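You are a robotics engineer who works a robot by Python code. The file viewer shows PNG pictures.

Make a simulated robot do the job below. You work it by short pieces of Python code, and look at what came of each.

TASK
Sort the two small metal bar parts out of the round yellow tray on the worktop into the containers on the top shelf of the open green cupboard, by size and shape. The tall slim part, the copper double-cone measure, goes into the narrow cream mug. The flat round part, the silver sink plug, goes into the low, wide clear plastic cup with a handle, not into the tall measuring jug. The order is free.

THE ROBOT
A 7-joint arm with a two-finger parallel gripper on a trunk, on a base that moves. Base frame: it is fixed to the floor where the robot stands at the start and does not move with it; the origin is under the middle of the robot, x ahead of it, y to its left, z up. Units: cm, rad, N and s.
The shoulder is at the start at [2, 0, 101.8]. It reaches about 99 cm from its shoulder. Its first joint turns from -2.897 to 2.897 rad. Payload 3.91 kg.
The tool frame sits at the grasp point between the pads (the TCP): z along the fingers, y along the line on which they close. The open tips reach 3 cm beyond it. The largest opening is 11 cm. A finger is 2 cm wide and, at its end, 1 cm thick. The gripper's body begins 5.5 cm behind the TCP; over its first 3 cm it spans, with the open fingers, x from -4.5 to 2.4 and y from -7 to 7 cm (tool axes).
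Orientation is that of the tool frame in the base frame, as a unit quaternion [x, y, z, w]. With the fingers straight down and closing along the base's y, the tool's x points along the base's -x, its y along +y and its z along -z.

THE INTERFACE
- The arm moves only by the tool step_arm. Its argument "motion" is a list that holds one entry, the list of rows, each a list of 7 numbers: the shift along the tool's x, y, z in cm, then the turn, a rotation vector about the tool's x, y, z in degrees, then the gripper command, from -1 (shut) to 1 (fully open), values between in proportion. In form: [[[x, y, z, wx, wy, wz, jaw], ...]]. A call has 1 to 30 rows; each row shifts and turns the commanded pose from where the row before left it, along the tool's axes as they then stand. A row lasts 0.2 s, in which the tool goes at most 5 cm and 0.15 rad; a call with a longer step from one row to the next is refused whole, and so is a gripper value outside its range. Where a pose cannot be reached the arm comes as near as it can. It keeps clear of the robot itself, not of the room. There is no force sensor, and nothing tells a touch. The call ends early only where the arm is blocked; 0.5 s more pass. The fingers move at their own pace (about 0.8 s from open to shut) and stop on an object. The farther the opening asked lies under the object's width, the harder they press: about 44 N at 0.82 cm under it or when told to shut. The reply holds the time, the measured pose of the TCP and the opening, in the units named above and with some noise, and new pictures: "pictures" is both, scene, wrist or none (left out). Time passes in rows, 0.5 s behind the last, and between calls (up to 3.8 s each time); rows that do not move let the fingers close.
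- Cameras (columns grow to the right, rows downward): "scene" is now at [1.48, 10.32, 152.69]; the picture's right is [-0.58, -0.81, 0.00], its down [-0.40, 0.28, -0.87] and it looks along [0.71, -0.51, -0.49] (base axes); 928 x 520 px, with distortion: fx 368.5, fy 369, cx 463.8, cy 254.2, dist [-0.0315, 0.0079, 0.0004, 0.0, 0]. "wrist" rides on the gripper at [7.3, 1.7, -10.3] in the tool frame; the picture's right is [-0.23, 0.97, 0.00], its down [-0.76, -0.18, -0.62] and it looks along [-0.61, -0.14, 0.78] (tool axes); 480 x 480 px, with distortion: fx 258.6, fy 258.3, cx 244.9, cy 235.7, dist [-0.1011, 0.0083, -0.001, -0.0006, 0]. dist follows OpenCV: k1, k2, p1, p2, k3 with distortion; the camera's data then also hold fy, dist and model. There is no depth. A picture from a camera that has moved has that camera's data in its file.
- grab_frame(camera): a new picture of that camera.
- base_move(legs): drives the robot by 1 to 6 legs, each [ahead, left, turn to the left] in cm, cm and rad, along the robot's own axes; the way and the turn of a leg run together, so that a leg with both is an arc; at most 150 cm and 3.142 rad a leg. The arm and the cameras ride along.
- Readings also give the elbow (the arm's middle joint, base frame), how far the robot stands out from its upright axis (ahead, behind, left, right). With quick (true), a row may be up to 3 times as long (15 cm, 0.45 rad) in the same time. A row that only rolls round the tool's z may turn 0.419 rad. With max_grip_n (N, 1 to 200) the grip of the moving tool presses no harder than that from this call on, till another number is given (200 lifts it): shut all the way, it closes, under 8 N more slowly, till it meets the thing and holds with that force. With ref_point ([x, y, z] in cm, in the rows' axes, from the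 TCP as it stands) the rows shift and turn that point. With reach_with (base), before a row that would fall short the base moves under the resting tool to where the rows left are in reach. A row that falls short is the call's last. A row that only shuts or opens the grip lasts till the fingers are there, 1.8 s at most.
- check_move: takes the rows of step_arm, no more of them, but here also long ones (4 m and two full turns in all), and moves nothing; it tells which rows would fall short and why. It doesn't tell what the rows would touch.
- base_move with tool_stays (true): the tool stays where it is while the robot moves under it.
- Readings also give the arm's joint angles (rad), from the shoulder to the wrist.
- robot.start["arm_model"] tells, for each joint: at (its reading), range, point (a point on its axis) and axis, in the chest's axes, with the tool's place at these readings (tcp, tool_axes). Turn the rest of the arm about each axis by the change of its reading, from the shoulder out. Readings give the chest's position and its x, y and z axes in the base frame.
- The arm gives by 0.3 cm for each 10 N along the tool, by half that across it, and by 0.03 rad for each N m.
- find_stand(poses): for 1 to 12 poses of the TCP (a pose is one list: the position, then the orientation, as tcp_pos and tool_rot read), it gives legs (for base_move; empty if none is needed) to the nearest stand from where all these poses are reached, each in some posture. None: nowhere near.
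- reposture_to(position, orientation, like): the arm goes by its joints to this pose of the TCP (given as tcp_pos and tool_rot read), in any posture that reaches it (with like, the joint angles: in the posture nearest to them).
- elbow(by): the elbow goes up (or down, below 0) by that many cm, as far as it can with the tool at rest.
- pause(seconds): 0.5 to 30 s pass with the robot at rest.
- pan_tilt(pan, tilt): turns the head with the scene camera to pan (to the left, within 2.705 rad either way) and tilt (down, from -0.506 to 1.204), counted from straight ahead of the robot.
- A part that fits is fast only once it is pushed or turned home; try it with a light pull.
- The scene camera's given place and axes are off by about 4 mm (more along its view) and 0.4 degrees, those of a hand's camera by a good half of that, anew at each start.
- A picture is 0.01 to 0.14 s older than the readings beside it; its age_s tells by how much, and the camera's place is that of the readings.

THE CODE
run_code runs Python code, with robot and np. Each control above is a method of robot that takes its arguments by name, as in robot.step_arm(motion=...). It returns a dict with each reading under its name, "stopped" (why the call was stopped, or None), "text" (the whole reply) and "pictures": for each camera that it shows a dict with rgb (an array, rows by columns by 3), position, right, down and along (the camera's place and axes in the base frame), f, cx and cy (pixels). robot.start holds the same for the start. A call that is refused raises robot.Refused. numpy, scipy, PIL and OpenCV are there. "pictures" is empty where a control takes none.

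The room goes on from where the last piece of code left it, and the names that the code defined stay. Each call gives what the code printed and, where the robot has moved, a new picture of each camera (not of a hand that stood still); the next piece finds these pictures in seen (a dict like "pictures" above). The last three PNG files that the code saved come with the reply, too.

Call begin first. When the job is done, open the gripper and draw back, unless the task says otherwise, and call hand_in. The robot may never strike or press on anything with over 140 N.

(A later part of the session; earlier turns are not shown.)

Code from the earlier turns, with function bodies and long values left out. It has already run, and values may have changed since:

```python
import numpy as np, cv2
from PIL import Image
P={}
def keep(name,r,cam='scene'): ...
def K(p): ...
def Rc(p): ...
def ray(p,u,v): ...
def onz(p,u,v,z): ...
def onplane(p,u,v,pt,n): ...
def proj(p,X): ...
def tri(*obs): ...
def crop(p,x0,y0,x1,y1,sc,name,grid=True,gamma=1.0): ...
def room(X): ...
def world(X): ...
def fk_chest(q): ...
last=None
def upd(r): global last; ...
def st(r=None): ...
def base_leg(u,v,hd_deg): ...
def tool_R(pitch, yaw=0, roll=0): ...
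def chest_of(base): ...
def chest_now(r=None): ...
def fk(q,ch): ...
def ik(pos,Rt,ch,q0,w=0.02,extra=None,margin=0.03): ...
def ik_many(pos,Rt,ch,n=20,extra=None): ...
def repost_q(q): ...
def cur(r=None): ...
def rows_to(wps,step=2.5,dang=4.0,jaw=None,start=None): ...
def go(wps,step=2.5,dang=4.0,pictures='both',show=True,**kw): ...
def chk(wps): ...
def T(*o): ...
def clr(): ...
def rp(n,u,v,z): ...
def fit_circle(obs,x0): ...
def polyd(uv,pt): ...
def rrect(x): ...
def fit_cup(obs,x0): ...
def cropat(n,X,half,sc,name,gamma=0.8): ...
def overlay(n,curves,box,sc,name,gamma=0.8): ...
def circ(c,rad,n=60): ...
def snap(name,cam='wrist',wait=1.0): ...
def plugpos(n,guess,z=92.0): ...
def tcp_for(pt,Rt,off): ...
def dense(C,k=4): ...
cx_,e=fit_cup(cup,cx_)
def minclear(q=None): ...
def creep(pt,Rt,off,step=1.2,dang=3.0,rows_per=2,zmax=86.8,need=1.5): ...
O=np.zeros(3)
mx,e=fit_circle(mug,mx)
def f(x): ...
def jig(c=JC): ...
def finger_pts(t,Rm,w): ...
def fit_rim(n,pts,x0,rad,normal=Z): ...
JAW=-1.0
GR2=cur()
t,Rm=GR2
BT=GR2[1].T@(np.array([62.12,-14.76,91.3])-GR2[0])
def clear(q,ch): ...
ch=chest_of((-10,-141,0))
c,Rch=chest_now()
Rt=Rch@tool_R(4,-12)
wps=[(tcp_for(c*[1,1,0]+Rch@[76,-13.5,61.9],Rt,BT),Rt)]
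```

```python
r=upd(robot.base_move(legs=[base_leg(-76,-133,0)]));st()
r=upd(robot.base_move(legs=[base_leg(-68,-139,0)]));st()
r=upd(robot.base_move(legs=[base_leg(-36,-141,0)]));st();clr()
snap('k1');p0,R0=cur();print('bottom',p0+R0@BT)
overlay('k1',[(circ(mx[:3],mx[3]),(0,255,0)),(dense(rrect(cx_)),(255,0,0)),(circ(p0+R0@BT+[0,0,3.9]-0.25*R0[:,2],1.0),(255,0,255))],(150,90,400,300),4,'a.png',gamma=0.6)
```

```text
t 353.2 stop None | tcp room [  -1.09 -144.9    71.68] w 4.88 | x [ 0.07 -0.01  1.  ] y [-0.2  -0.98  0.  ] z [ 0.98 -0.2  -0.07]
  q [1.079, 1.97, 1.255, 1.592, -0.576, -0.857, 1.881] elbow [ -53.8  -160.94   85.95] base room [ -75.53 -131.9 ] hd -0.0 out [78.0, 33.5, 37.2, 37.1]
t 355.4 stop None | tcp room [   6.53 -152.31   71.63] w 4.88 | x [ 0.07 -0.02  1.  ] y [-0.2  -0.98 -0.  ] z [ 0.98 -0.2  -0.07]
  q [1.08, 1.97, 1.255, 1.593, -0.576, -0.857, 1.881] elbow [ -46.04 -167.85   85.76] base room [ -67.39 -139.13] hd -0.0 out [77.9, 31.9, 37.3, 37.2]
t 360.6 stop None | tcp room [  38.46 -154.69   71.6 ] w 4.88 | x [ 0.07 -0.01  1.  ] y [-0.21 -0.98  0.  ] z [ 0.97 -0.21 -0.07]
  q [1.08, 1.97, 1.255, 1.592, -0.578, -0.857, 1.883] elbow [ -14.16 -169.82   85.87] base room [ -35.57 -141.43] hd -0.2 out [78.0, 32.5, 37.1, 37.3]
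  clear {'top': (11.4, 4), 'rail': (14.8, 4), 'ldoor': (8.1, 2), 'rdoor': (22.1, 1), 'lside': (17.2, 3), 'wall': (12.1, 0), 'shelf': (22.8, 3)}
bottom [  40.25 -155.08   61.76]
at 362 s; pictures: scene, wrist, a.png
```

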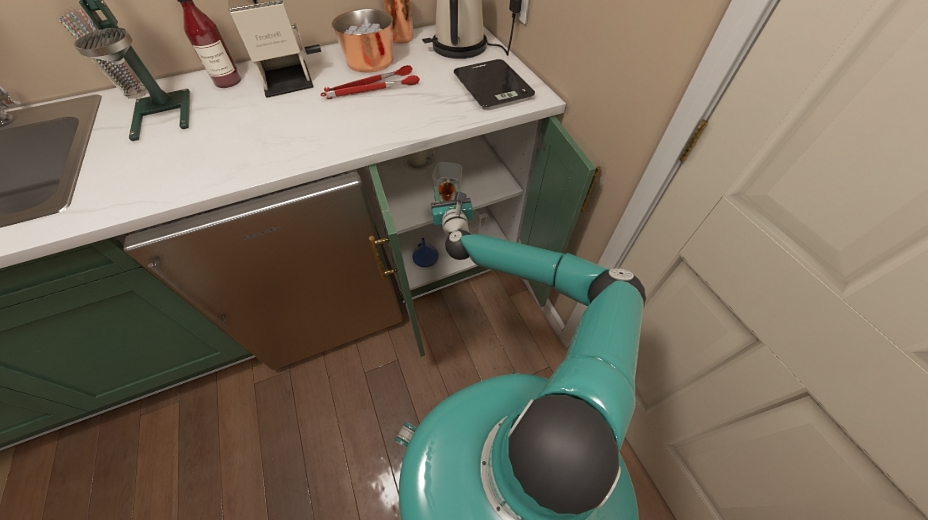

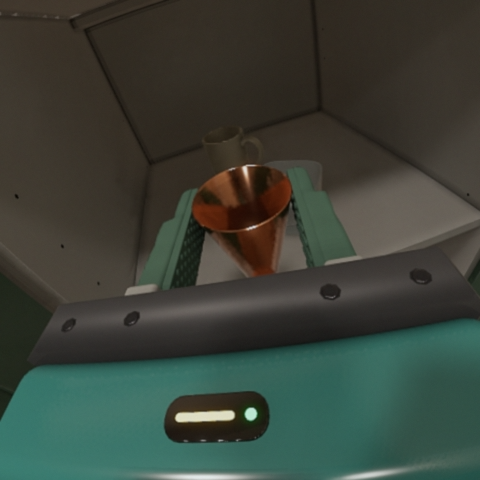

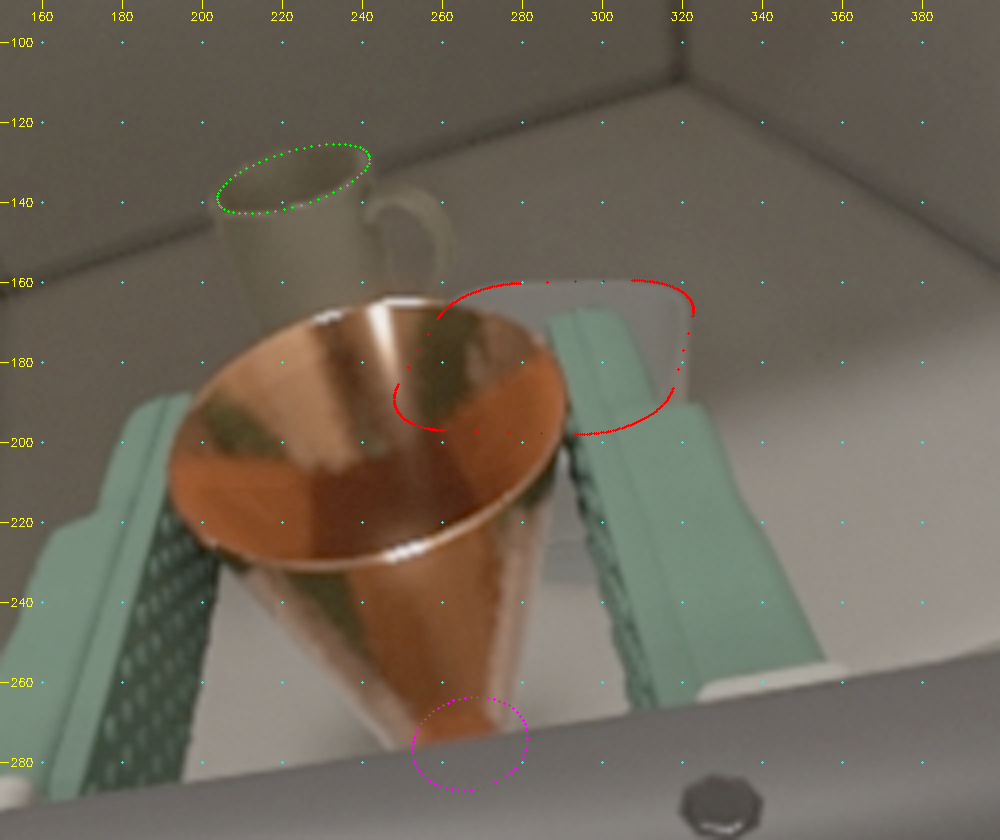

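```python
crop(P['j7'],180,155,305,290,8,'a.png',gamma=0.7);crop(P['k1'],180,155,305,290,8,'b.png',gamma=0.6)
```

```text
at 362 s; pictures: a.png, b.png
```

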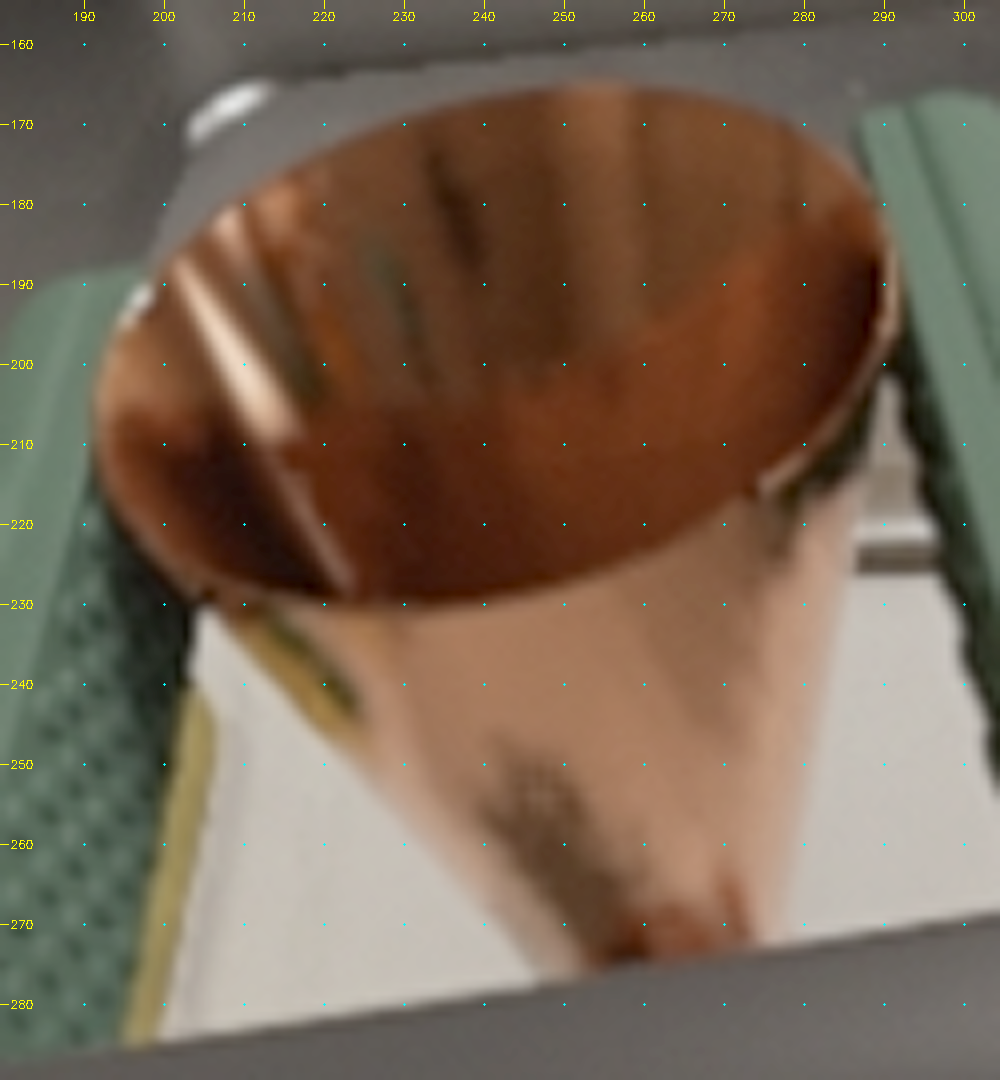

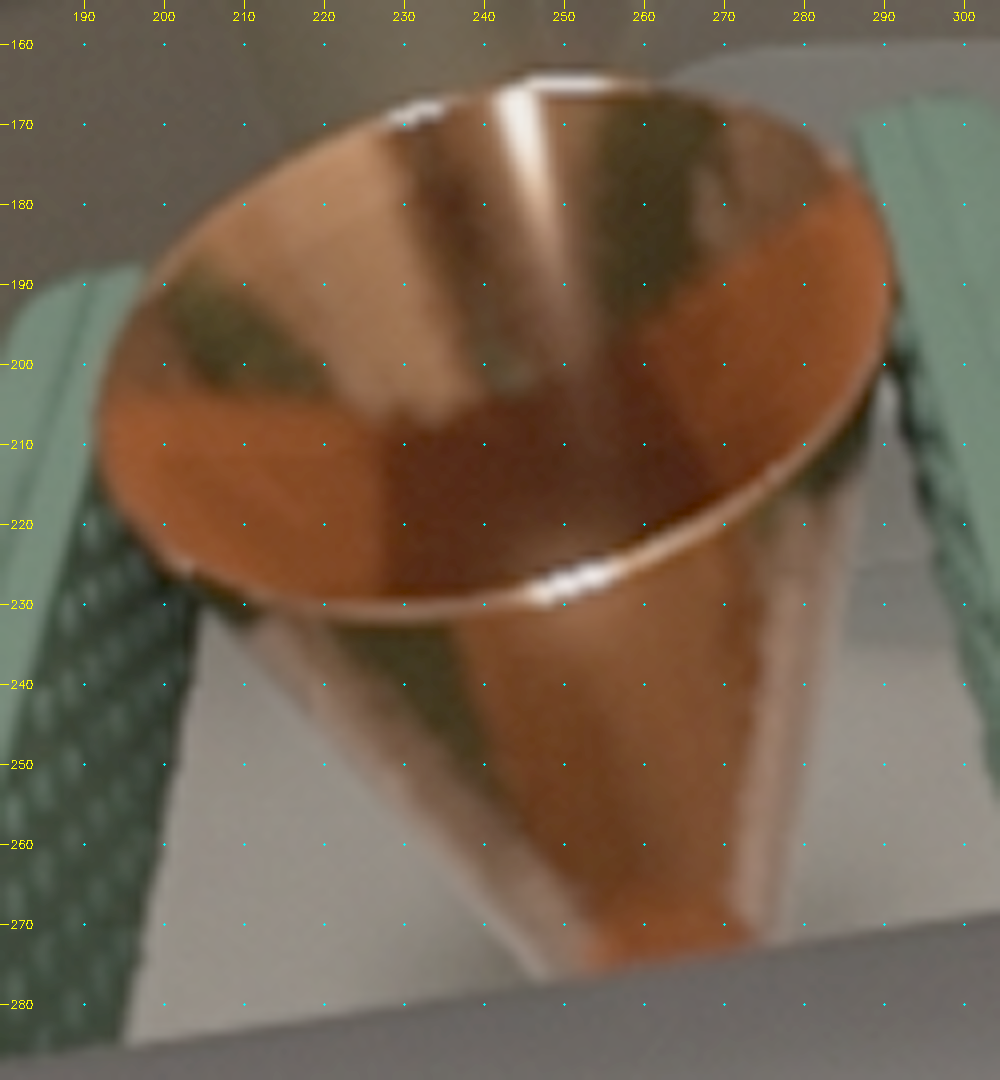

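```python
l=base_leg(-22,-141,0);r=upd(robot.base_move(legs=[l]));st();print(minclear())
p0,R0=cur();print('bottom',p0+R0@BT)
l=base_leg(-10,-141,0);r=upd(robot.base_move(legs=[l]));st();print(minclear())
snap('k2');p0,R0=cur();print('bottom',p0+R0@BT)
overlay('k2',[(circ(mx[:3],mx[3]),(0,255,0)),(dense(rrect(cx_)),(255,0,0))],(150,90,400,300),4,'a.png',gamma=0.55)
```

```text
t 364.6 stop None | tcp room [  52.25 -153.92   71.68] w 4.88 | x [ 0.07 -0.01  1.  ] y [-0.21 -0.98  0.  ] z [ 0.98 -0.21 -0.07]
  q [1.08, 1.97, 1.255, 1.593, -0.576, -0.857, 1.881] elbow [  -0.26 -169.2    86.01] base room [ -21.77 -140.72] hd -0.1 out [77.9, 31.8, 37.1, 37.2]
('rail', (3.8, 4))
bottom [  54.04 -154.32   61.82]
t 367.4 stop None | tcp room [  64.19 -153.91   71.68] w 4.88 | x [ 0.07 -0.01  1.  ] y [-0.21 -0.98  0.  ] z [ 0.98 -0.21 -0.07]
  q [1.079, 1.97, 1.255, 1.592, -0.576, -0.857, 1.881] elbow [  11.59 -169.92   85.8 ] base room [ -10.01 -140.49] hd -0.1 out [78.0, 31.9, 37.1, 37.3]
('rail', (2.9, 4))
bottom [  65.97 -154.3    61.81]
at 368 s; pictures: scene, wrist, a.png
```

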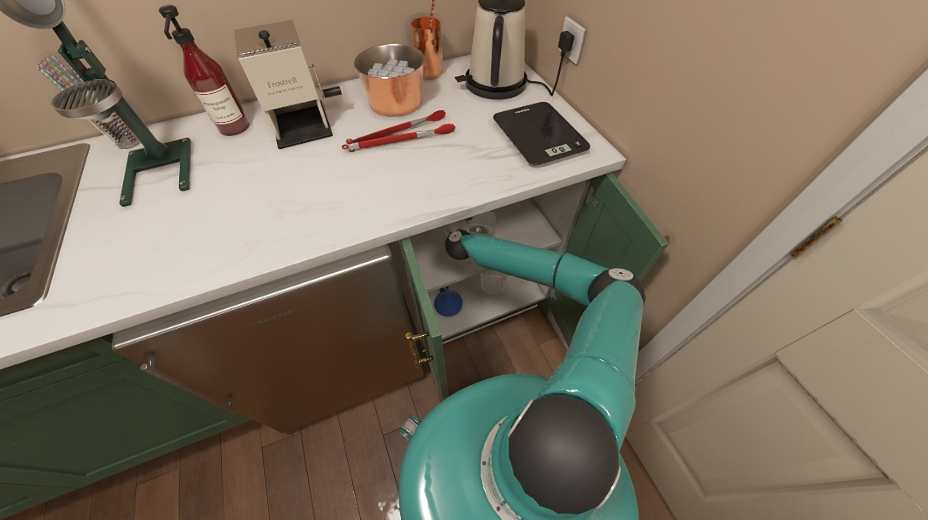

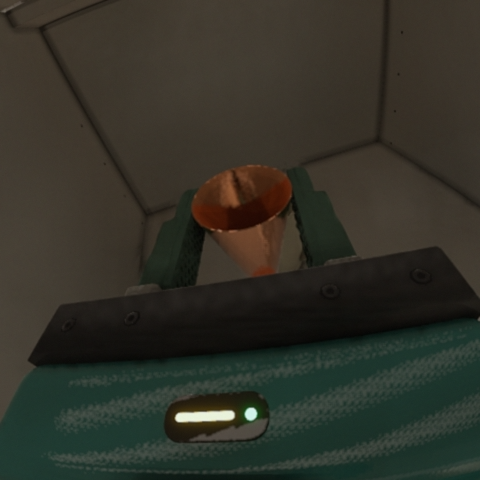

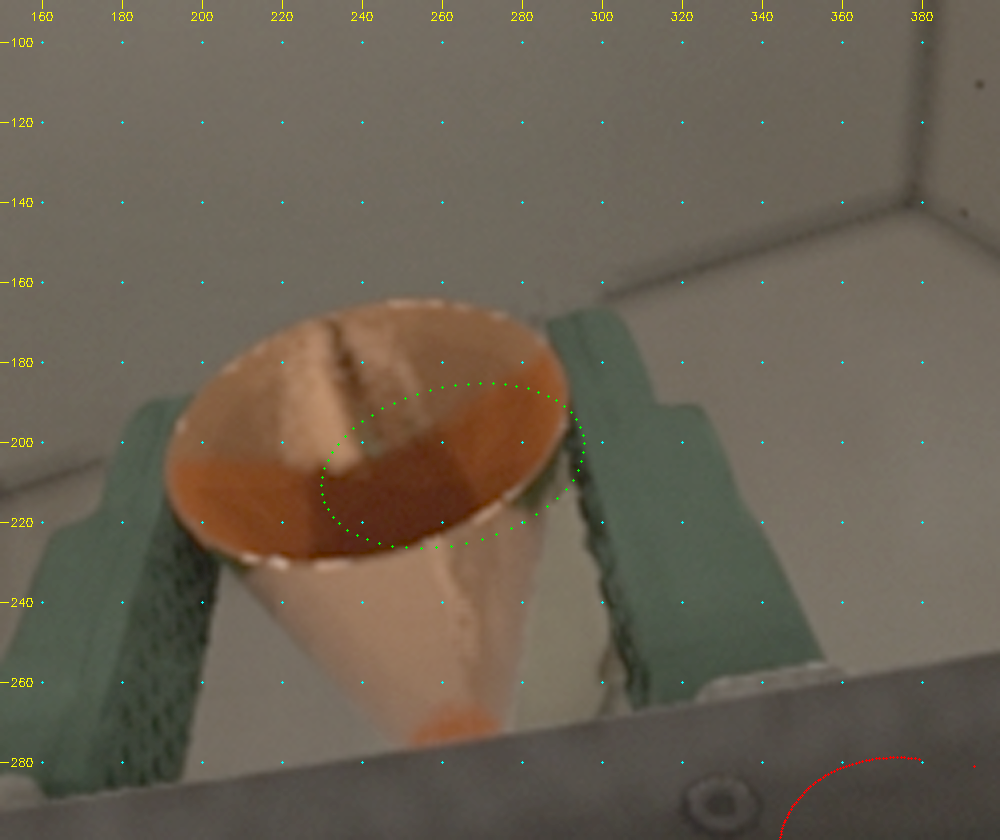

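```python
R4=tool_R(4,-12)
creep([69.5,-155.3,63.0],R4,BT,step=1.2)
creep([71,-155.6,63.7],R4,BT,step=1.0)
snap('k3')
overlay('k3',[(circ(mx[:3],mx[3]),(0,255,0))],(170,150,350,300),6,'a.png',gamma=0.55)
```

```text
t 370.5 stop None | tcp room [  67.82 -154.94   72.85] w 4.88 | x [ 0.07 -0.01  1.  ] y [-0.21 -0.98  0.  ] z [ 0.98 -0.2  -0.07]
  q [1.002, 1.943, 1.297, 1.477, -0.543, -0.803, 1.904] elbow [  13.96 -168.49   87.08] base room [ -10.02 -140.49] hd -0.1 out [81.6, 31.9, 37.1, 37.3]
  point [  69.6  -155.32   62.98] worst clear 2.6 ('rail', (2.7, 4))
t 371.9 stop None | tcp room [  69.13 -155.12   73.64] w 4.88 | x [ 0.07 -0.01  1.  ] y [-0.21 -0.98  0.  ] z [ 0.98 -0.2  -0.07]
  q [0.986, 1.969, 1.358, 1.44, -0.538, -0.763, 1.854] elbow [  14.34 -167.67   86.29] base room [ -10.02 -140.49] hd -0.1 out [82.9, 31.9, 37.1, 37.3]
  point [  70.9  -155.5    63.77] worst clear 2.9 ('rail', (2.9, 4))
at 373 s; pictures: scene, wrist, a.png
```

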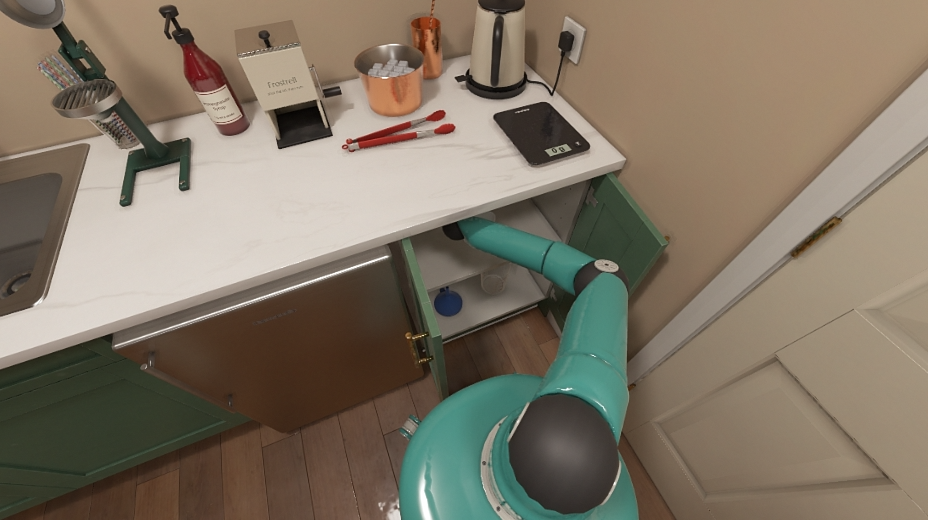

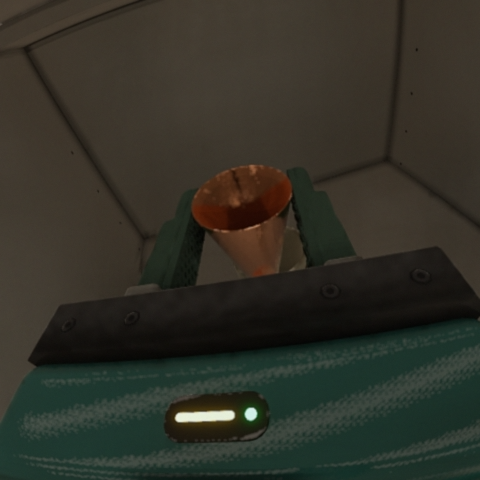

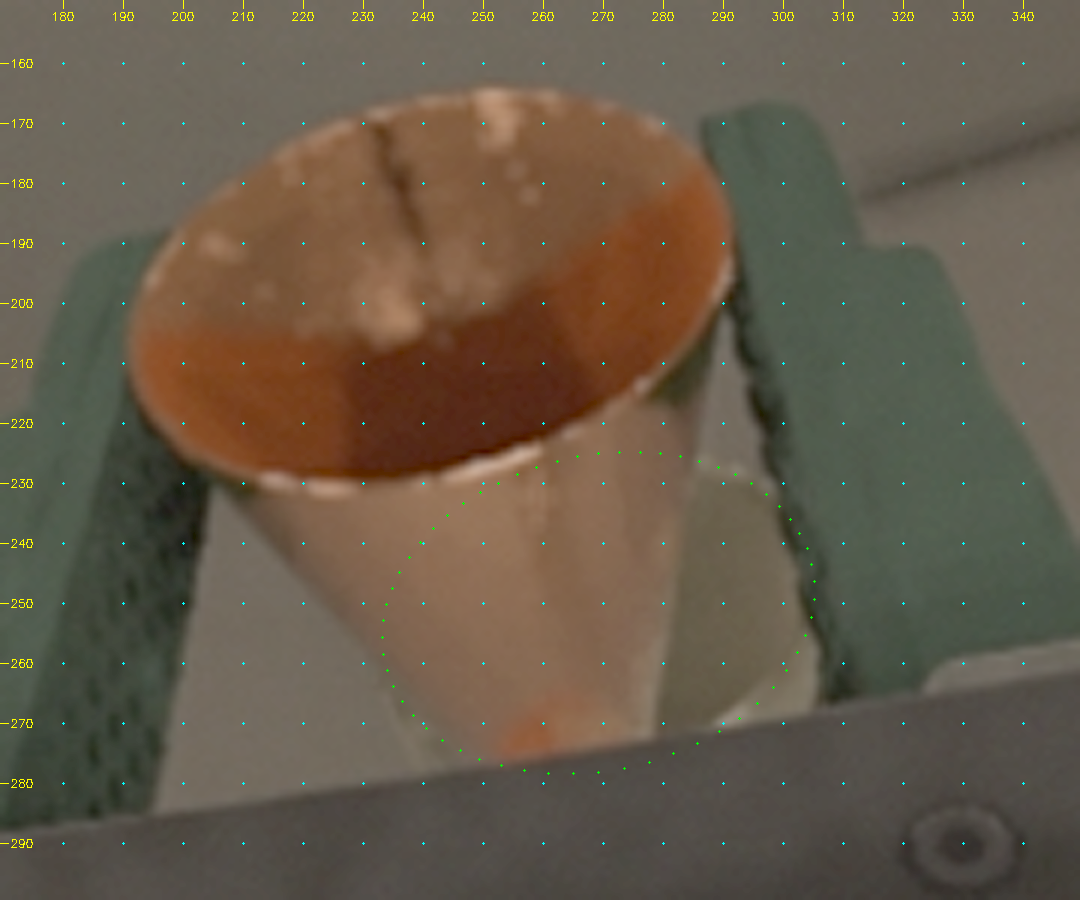

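```python
M=np.array([mx[0],mx[1],0])
creep(M+[0,0,63.7],R4,BT,step=1.2)
upd(robot.pause(seconds=0.5));p0,R0=cur();print('bottom',p0+R0@BT)
creep(M+[0,0,58.5],tool_R(7.7,-12),BT,step=0.9)
snap('k4')
overlay('k4',[(circ(mx[:3],mx[3]),(0,255,0))],(170,150,350,300),6,'a.png',gamma=0.55)
```

```text
t 377.8 stop None | tcp room [  76.2  -156.93   73.48] w 4.88 | x [ 0.07 -0.01  1.  ] y [-0.21 -0.98  0.  ] z [ 0.97 -0.21 -0.07]
  q [0.796, 2.03, 1.559, 1.105, -0.606, -0.583, 1.848] elbow [  18.24 -162.49   84.76] base room [ -10.02 -140.49] hd -0.1 out [90.0, 31.9, 37.1, 37.3]
  point [  77.98 -157.32   63.62] worst clear 3.1 ('top', (3.1, 4))
bottom [  77.98 -157.28   63.63]
t 380.9 stop None | tcp room [  76.94 -156.84   68.35] w 4.88 | x [ 0.12 -0.03  0.99] y [-0.21 -0.98 -0.  ] z [ 0.97 -0.21 -0.13]
  q [0.712, 1.962, 1.374, 0.956, -0.593, -0.576, 2.08] elbow [  21.01 -161.07   86.73] base room [ -10.02 -140.5 ] hd -0.1 out [90.7, 31.9, 37.1, 37.3]
  point [  78.19 -157.09   58.4 ] worst clear 4.5 ('top', (4.6, 1))
at 382 s; pictures: scene, wrist, a.png
```

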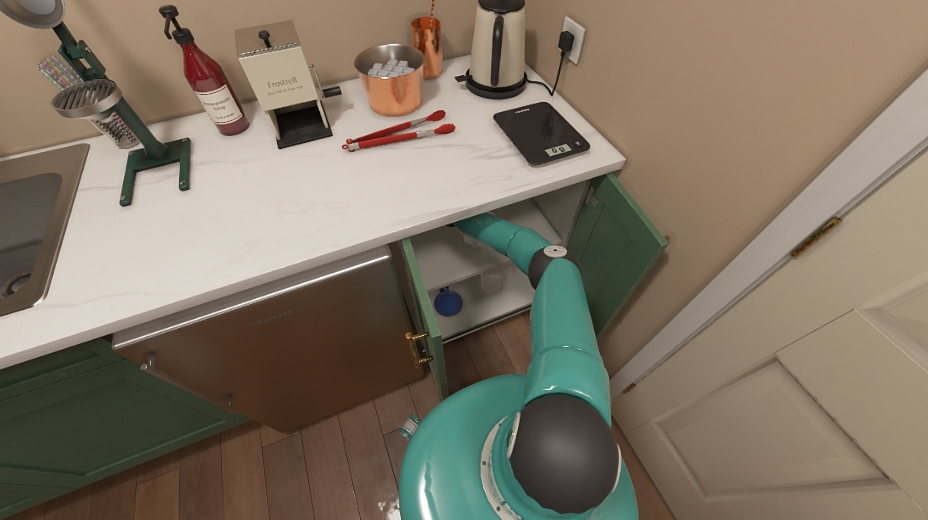

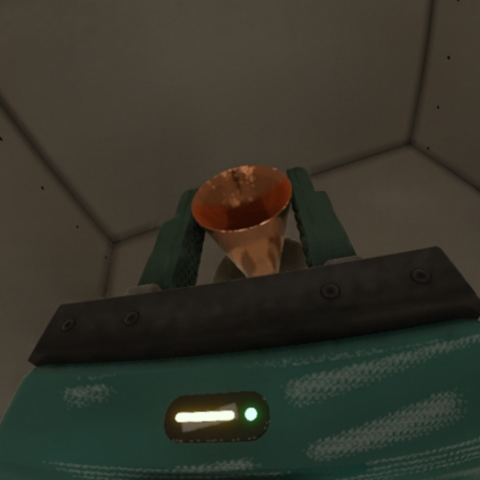

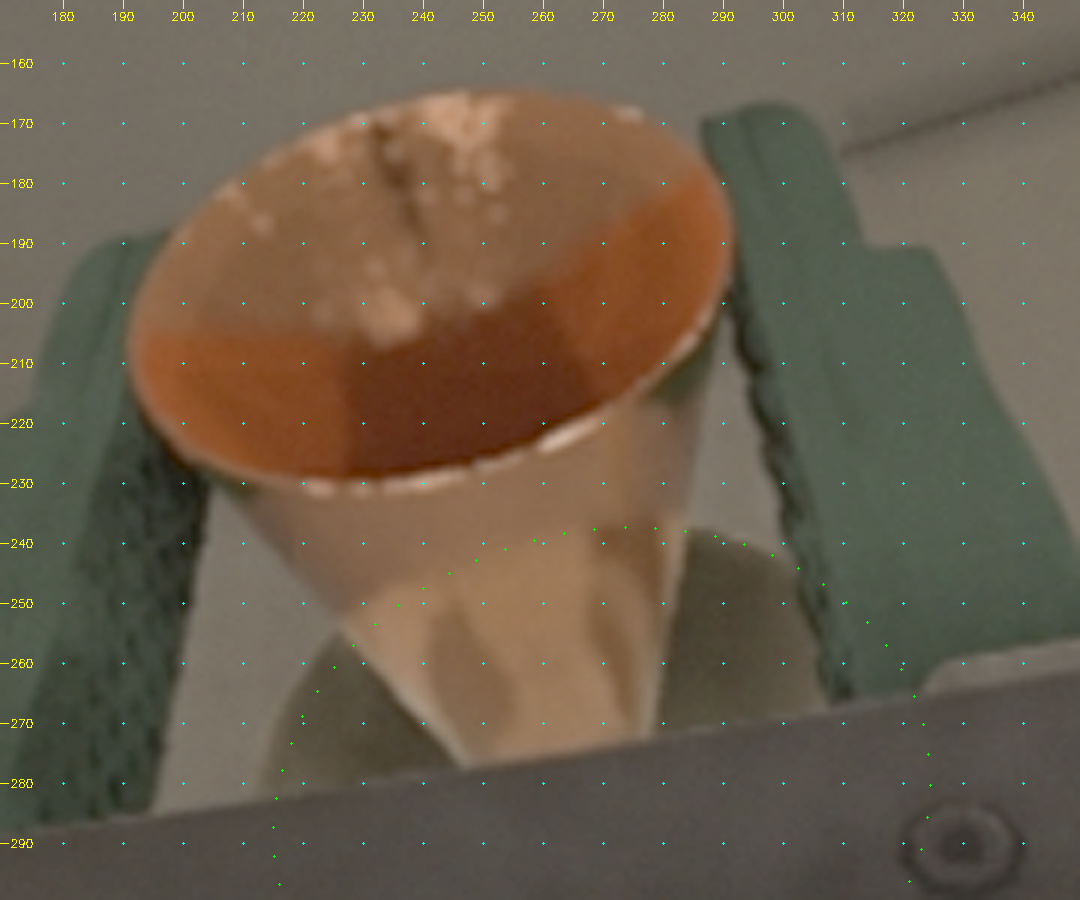

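```python
R8=tool_R(7.7,-12)
creep(M+[0,0.1,55.2],R8,BT,step=0.8)
snap('k5');p0,R0=cur();print(p0+R0@BT,last['width'])
def down(dz):
    p0,R0=cur();d=R0.T@np.array([0,0,-dz]);upd(robot.step_arm(motion=[[[float(a) for a in d]+[0,0,0,JAW]]]))
down(0.4);snap('k6');p0,R0=cur();print(p0+R0@BT,last['width'],last['elbow'])
down(0.3);snap('k7');p0,R0=cur();print(p0+R0@BT,last['width'],last['elbow'])
def strip(names,name):
    Image.fromarray((255*(np.hstack([cv2.resize(P[n]['rgb'][150:295,175:325],None,fx=3,fy=3,interpolation=cv2.INTER_CUBIC) for n in names])/255.)**0.55).astype(np.uint8)).save(name)
strip(('k5','k6','k7'),'a.png')
overlay('k7',[(circ(mx[:3],mx[3]),(0,255,0))],(170,150,350,300),6,'b.png',gamma=0.55)
```

```text
t 384.8 stop None | tcp room [  76.51 -156.62   65.21] w 4.88 | x [ 0.13 -0.03  0.99] y [-0.21 -0.98 -0.  ] z [ 0.97 -0.21 -0.13]
  q [0.684, 2.014, 1.386, 0.887, -0.684, -0.559, 2.149] elbow [  20.68 -159.26   84.82] base room [ -10.02 -140.49] hd -0.1 out [90.3, 31.9, 37.1, 37.3]
  point [  77.69 -156.84   55.25] worst clear 4.4 ('top', (6.5, 1))
[  77.69 -156.84   55.27] 4.88
[  77.83 -156.88   54.76] 4.88 [1.18, -160.33, 85.02]
[  77.84 -156.82   54.49] 4.88 [1.35, -160.17, 85.47]
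at 389 s; pictures: scene, wrist, a.png, b.png
```

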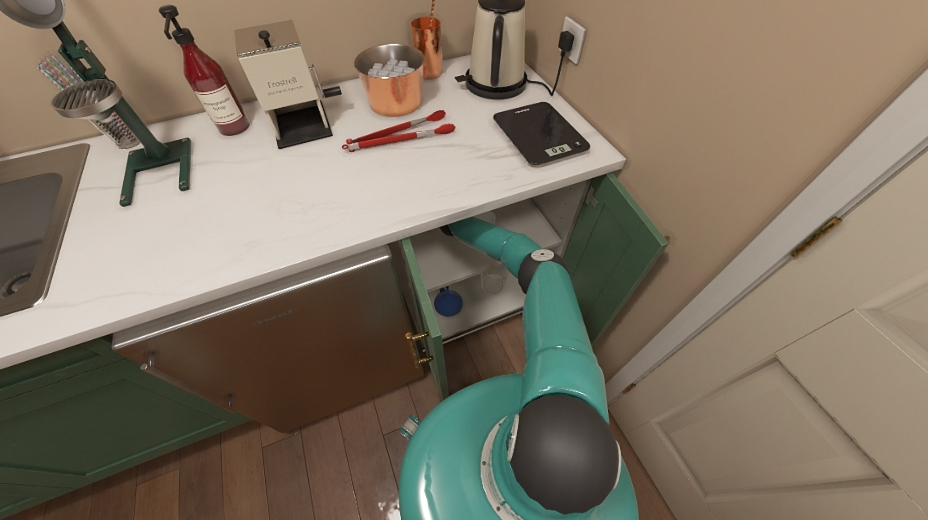

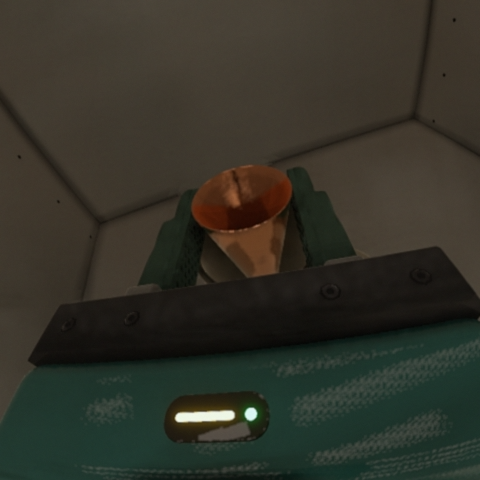

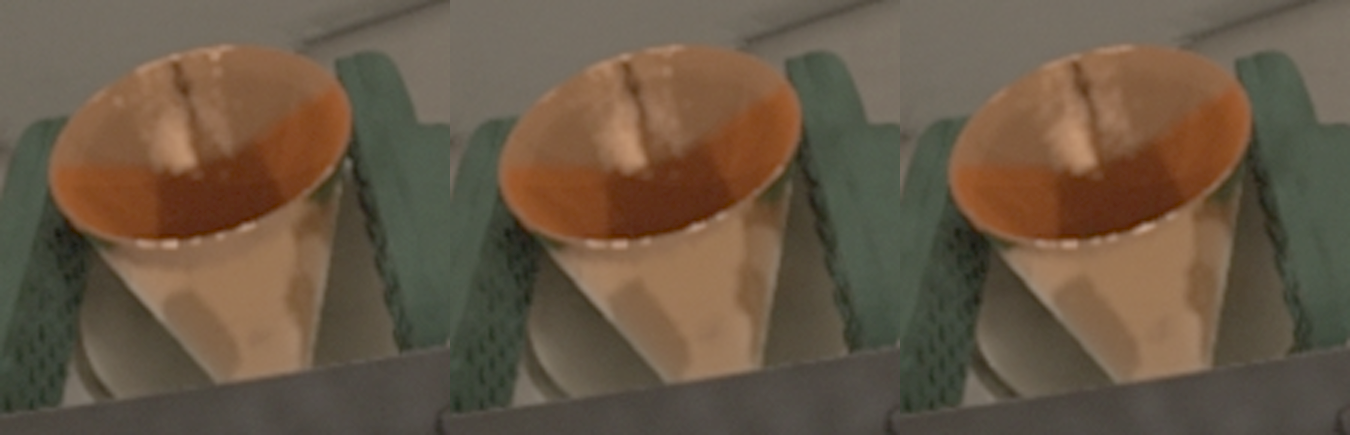

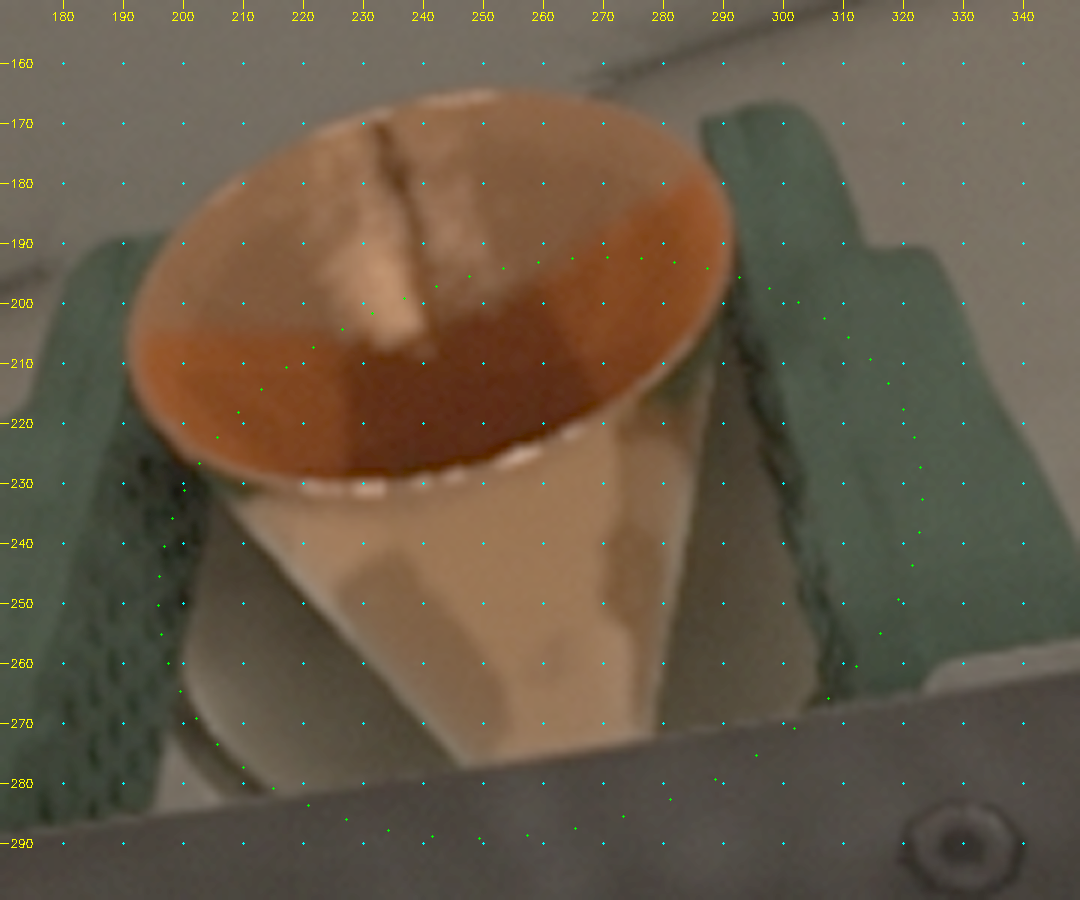

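```python
down(0.3);snap('k8');p0,R0=cur();print(p0+R0@BT,last['width'])
JAW=-1+2*5.6/11
upd(robot.step_arm(motion=[[[0,0,0,0,0,0,JAW]]*2]));snap('k9',wait=0.7)
JAW=-1+2*7.2/11
upd(robot.step_arm(motion=[[[0,0,0,0,0,0,JAW]]*2]));snap('k10',wait=1.0);st()
strip(('k8','k9','k10'),'a.png')
overlay('k10',[(circ(mx[:3],mx[3]),(0,255,0))],(170,150,350,300),6,'b.png',gamma=0.55)
```

```text
[  77.74 -156.96   54.46] 4.88
t 394.2 stop None | tcp room [  76.57 -156.74   64.42] w 7.19 | x [ 0.13 -0.03  0.99] y [-0.21 -0.98 -0.  ] z [ 0.97 -0.21 -0.13]
  q [0.651, 1.976, 1.286, 0.846, -0.667, -0.581, 2.255] elbow [  21.77 -158.87   85.84] base room [ -10.02 -140.49] hd -0.1 out [90.6, 31.9, 37.1, 37.3]
at 394 s; pictures: scene, wrist, a.png, b.png
```

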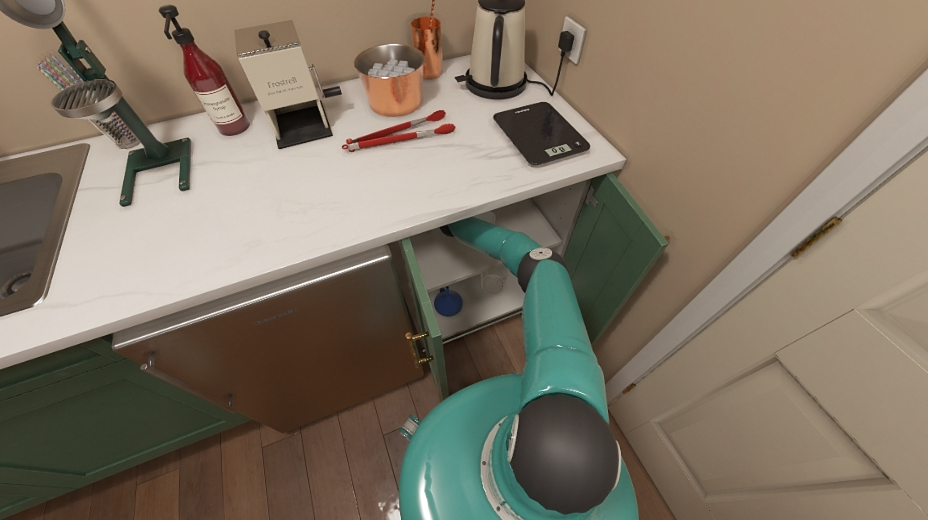

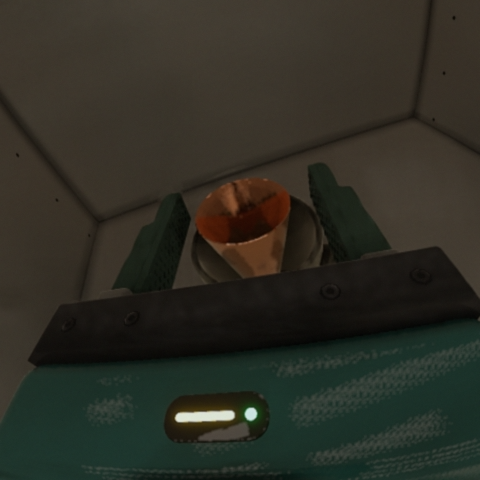

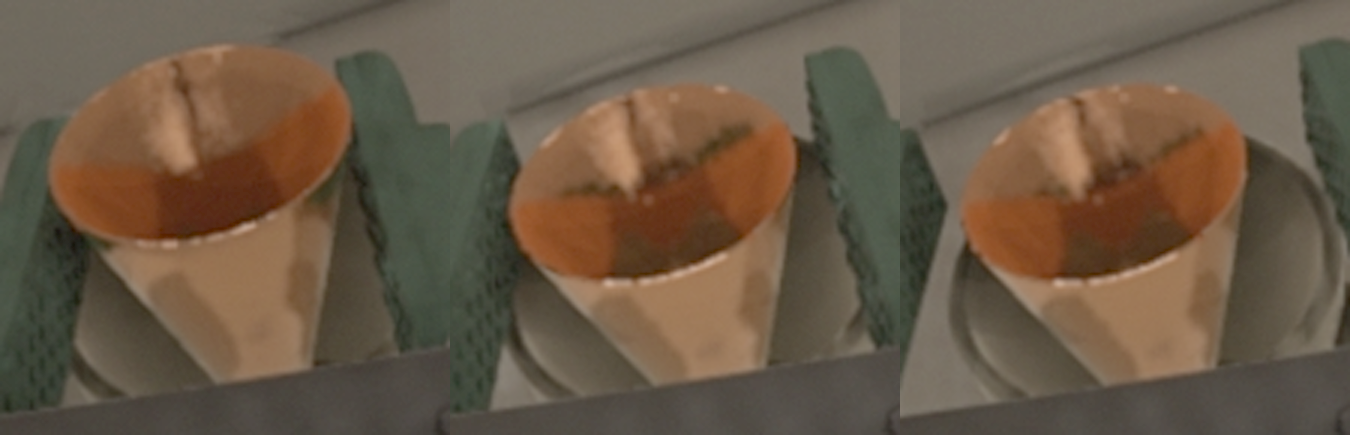

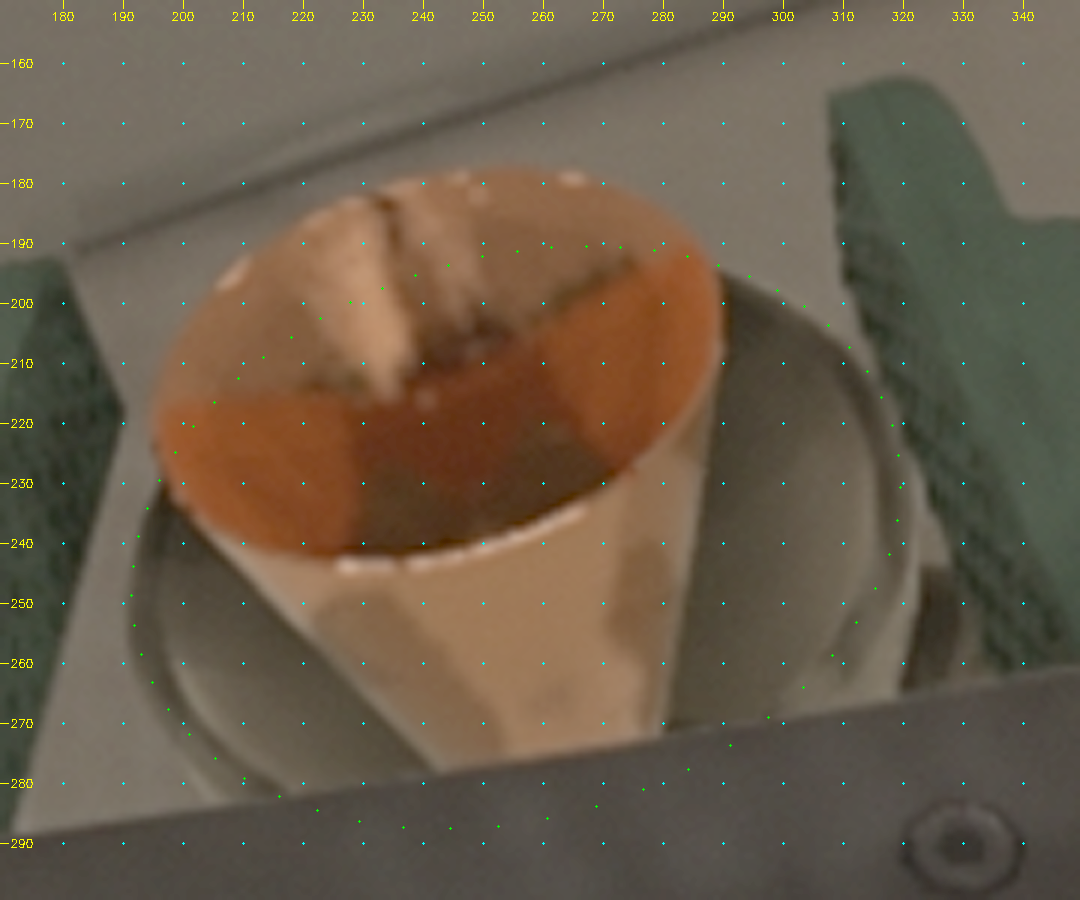

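```python
p0,R0=cur()
creep(p0+[0,0,3.8],R0,O,step=1.0)
creep([68,-155,68.5],R0,O,step=1.5)
JAW=1.0
upd(robot.step_arm(motion=[[[0,0,0,0,0,0,JAW]]]))
r=upd(robot.elbow(by=-float(max(0.5,last['elbow'][2]-84.5))))
r=upd(robot.base_move(legs=[[-22,0,0]]));st();print(minclear())
creep([46,-158,68],tool_R(15,-10),O,step=1.5)
snap('f1')
overlay('f1',[(circ(mx[:3],mx[3]),(0,255,0)),(dense(rrect(cx_),1),(255,0,0))],(150,50,370,270),4.5,'a.png',gamma=0.55)
```

```text
t 396.8 stop None | tcp room [  76.62 -156.71   67.97] w 7.19 | x [ 0.13 -0.03  0.99] y [-0.21 -0.98 -0.  ] z [ 0.97 -0.21 -0.13]
  q [0.717, 1.97, 1.377, 0.965, -0.588, -0.576, 2.066] elbow [  20.58 -160.85   86.25] base room [ -10.02 -140.49] hd -0.1 out [90.7, 31.9, 37.1, 37.3]
  point [  76.62 -156.71   67.97] worst clear 3.7 ('top', (5.0, 1))
t 400.3 stop None | tcp room [  68.08 -154.71   68.59] w 7.19 | x [ 0.13 -0.03  0.99] y [-0.21 -0.98 -0.  ] z [ 0.97 -0.21 -0.14]
  q [0.922, 1.855, 1.15, 1.403, -0.475, -0.827, 2.059] elbow [  16.56 -167.2    89.61] base room [ -10.02 -140.49] hd -0.1 out [82.2, 31.9, 37.1, 37.3]
  point [  68.08 -154.71   68.59] worst clear 4.3 ('top', (5.9, 2))
t 405.8 stop None | tcp room [  45.33 -154.47   68.51] w 10.98 | x [ 0.13 -0.03  0.99] y [-0.2  -0.98 -0.  ] z [ 0.97 -0.2  -0.14]
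  q [0.983, 2.023, 1.33, 1.403, -0.536, -0.745, 1.85] elbow [  -8.64 -166.79   84.45] base room [ -32.96 -140.91] hd 0.3 out [82.6, 32.2, 37.3, 37.2]
('ldoor', (8.1, 2))
t 408.1 stop None | tcp room [  46.12 -157.77   67.96] w 10.98 | x [ 0.25 -0.05  0.97] y [-0.17 -0.98 -0.  ] z [ 0.95 -0.17 -0.26]
  q [1.012, 1.998, 1.368, 1.361, -0.319, -0.606, 1.669] elbow [  -9.34 -167.82   85.32] base room [ -32.97 -140.91] hd 0.3 out [83.2, 32.2, 37.3, 37.2]
  point [  46.12 -157.77   67.96] worst clear 7.1 ('top', (7.1, 4))
at 409 s; pictures: scene, wrist, a.png
```

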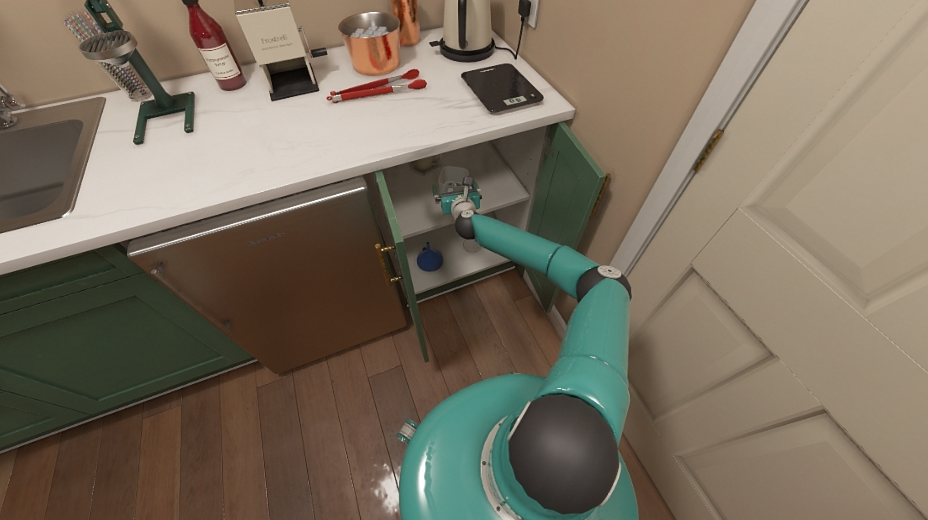

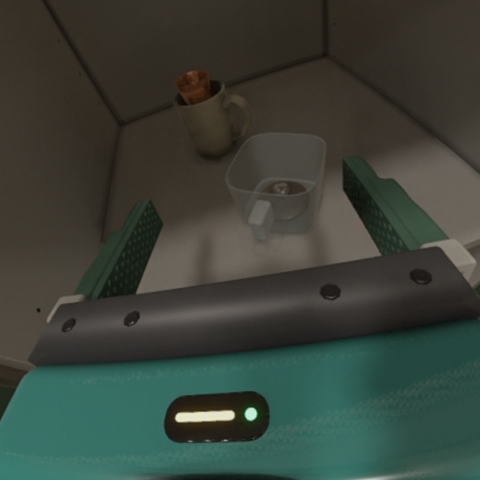

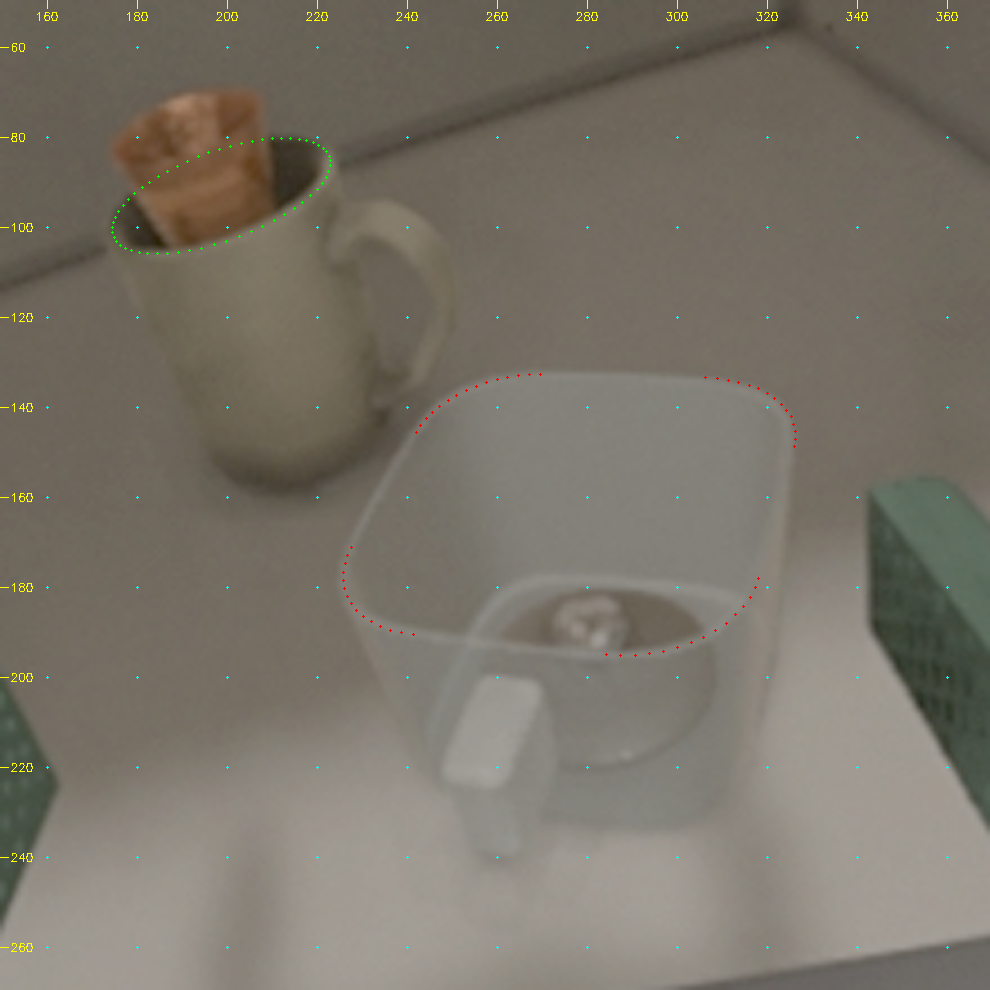

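```python
r=upd(robot.base_move(legs=[base_leg(-75,-137,0)]));st()
r=upd(robot.pan_tilt(pan=-0.1,tilt=0.65))
snap('f2',wait=5);snap('f3','scene',0)
cropat('f2',[68,-160,58],50,9,'a.png',gamma=0.6)
```

```text
t 415.4 stop None | tcp room [   4.03 -153.76   67.92] w 10.98 | x [ 0.25 -0.04  0.97] y [-0.17 -0.99  0.  ] z [ 0.95 -0.17 -0.26]
  q [1.012, 1.998, 1.368, 1.361, -0.319, -0.607, 1.669] elbow [ -51.62 -163.71   85.46] base room [ -75.08 -136.9 ] hd 0.3 out [83.2, 31.8, 37.2, 37.3]
at 422 s; pictures: scene, wrist, a.png
```

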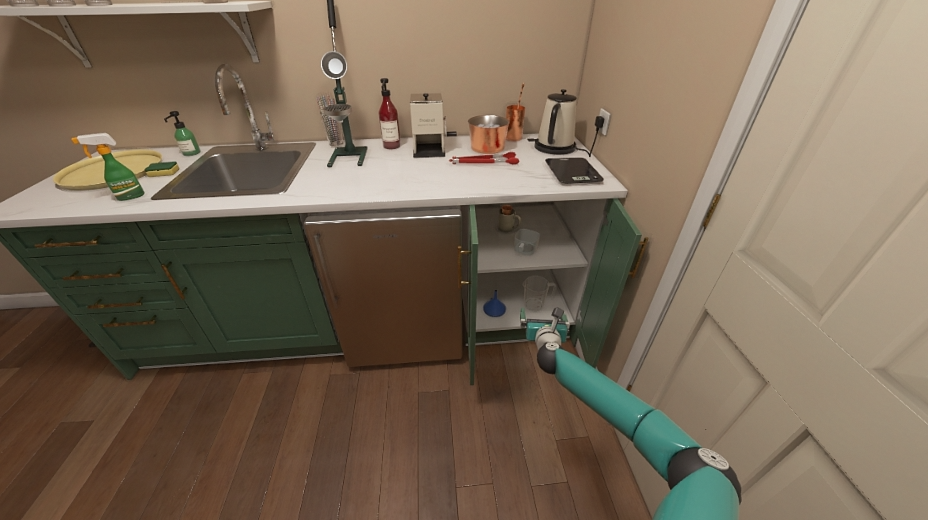

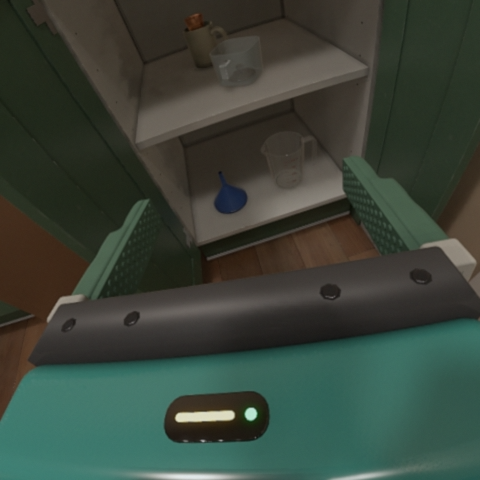

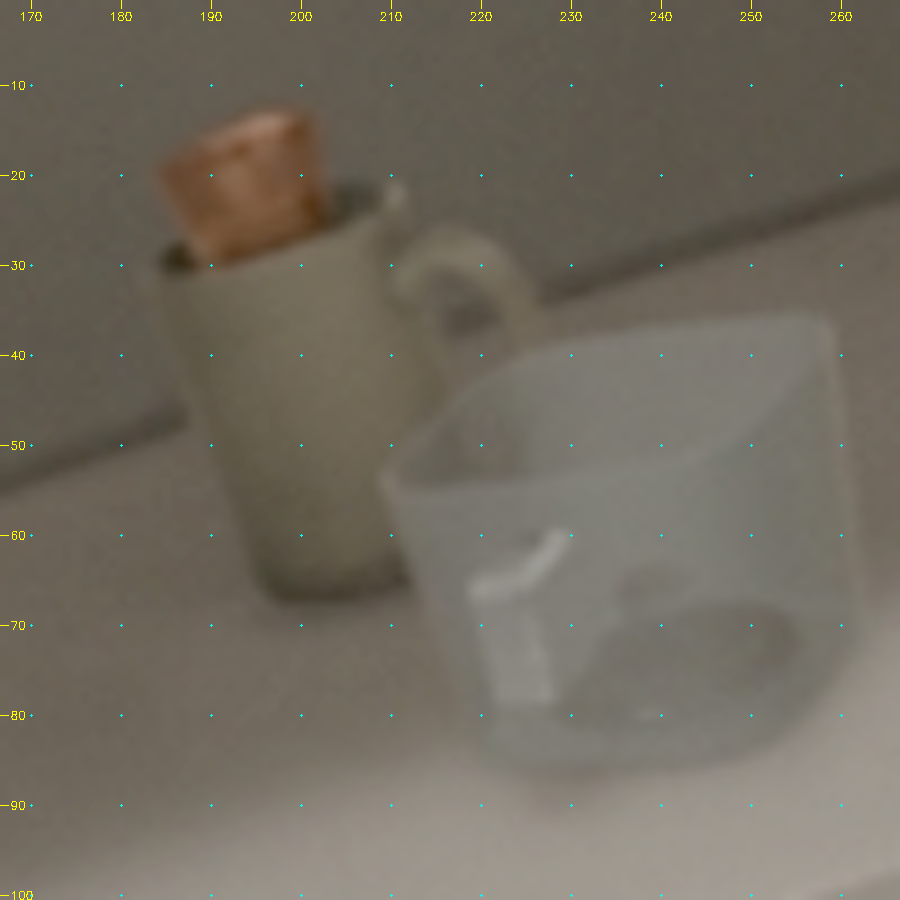

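Request:
hand_in()

```text
Handed in.
```

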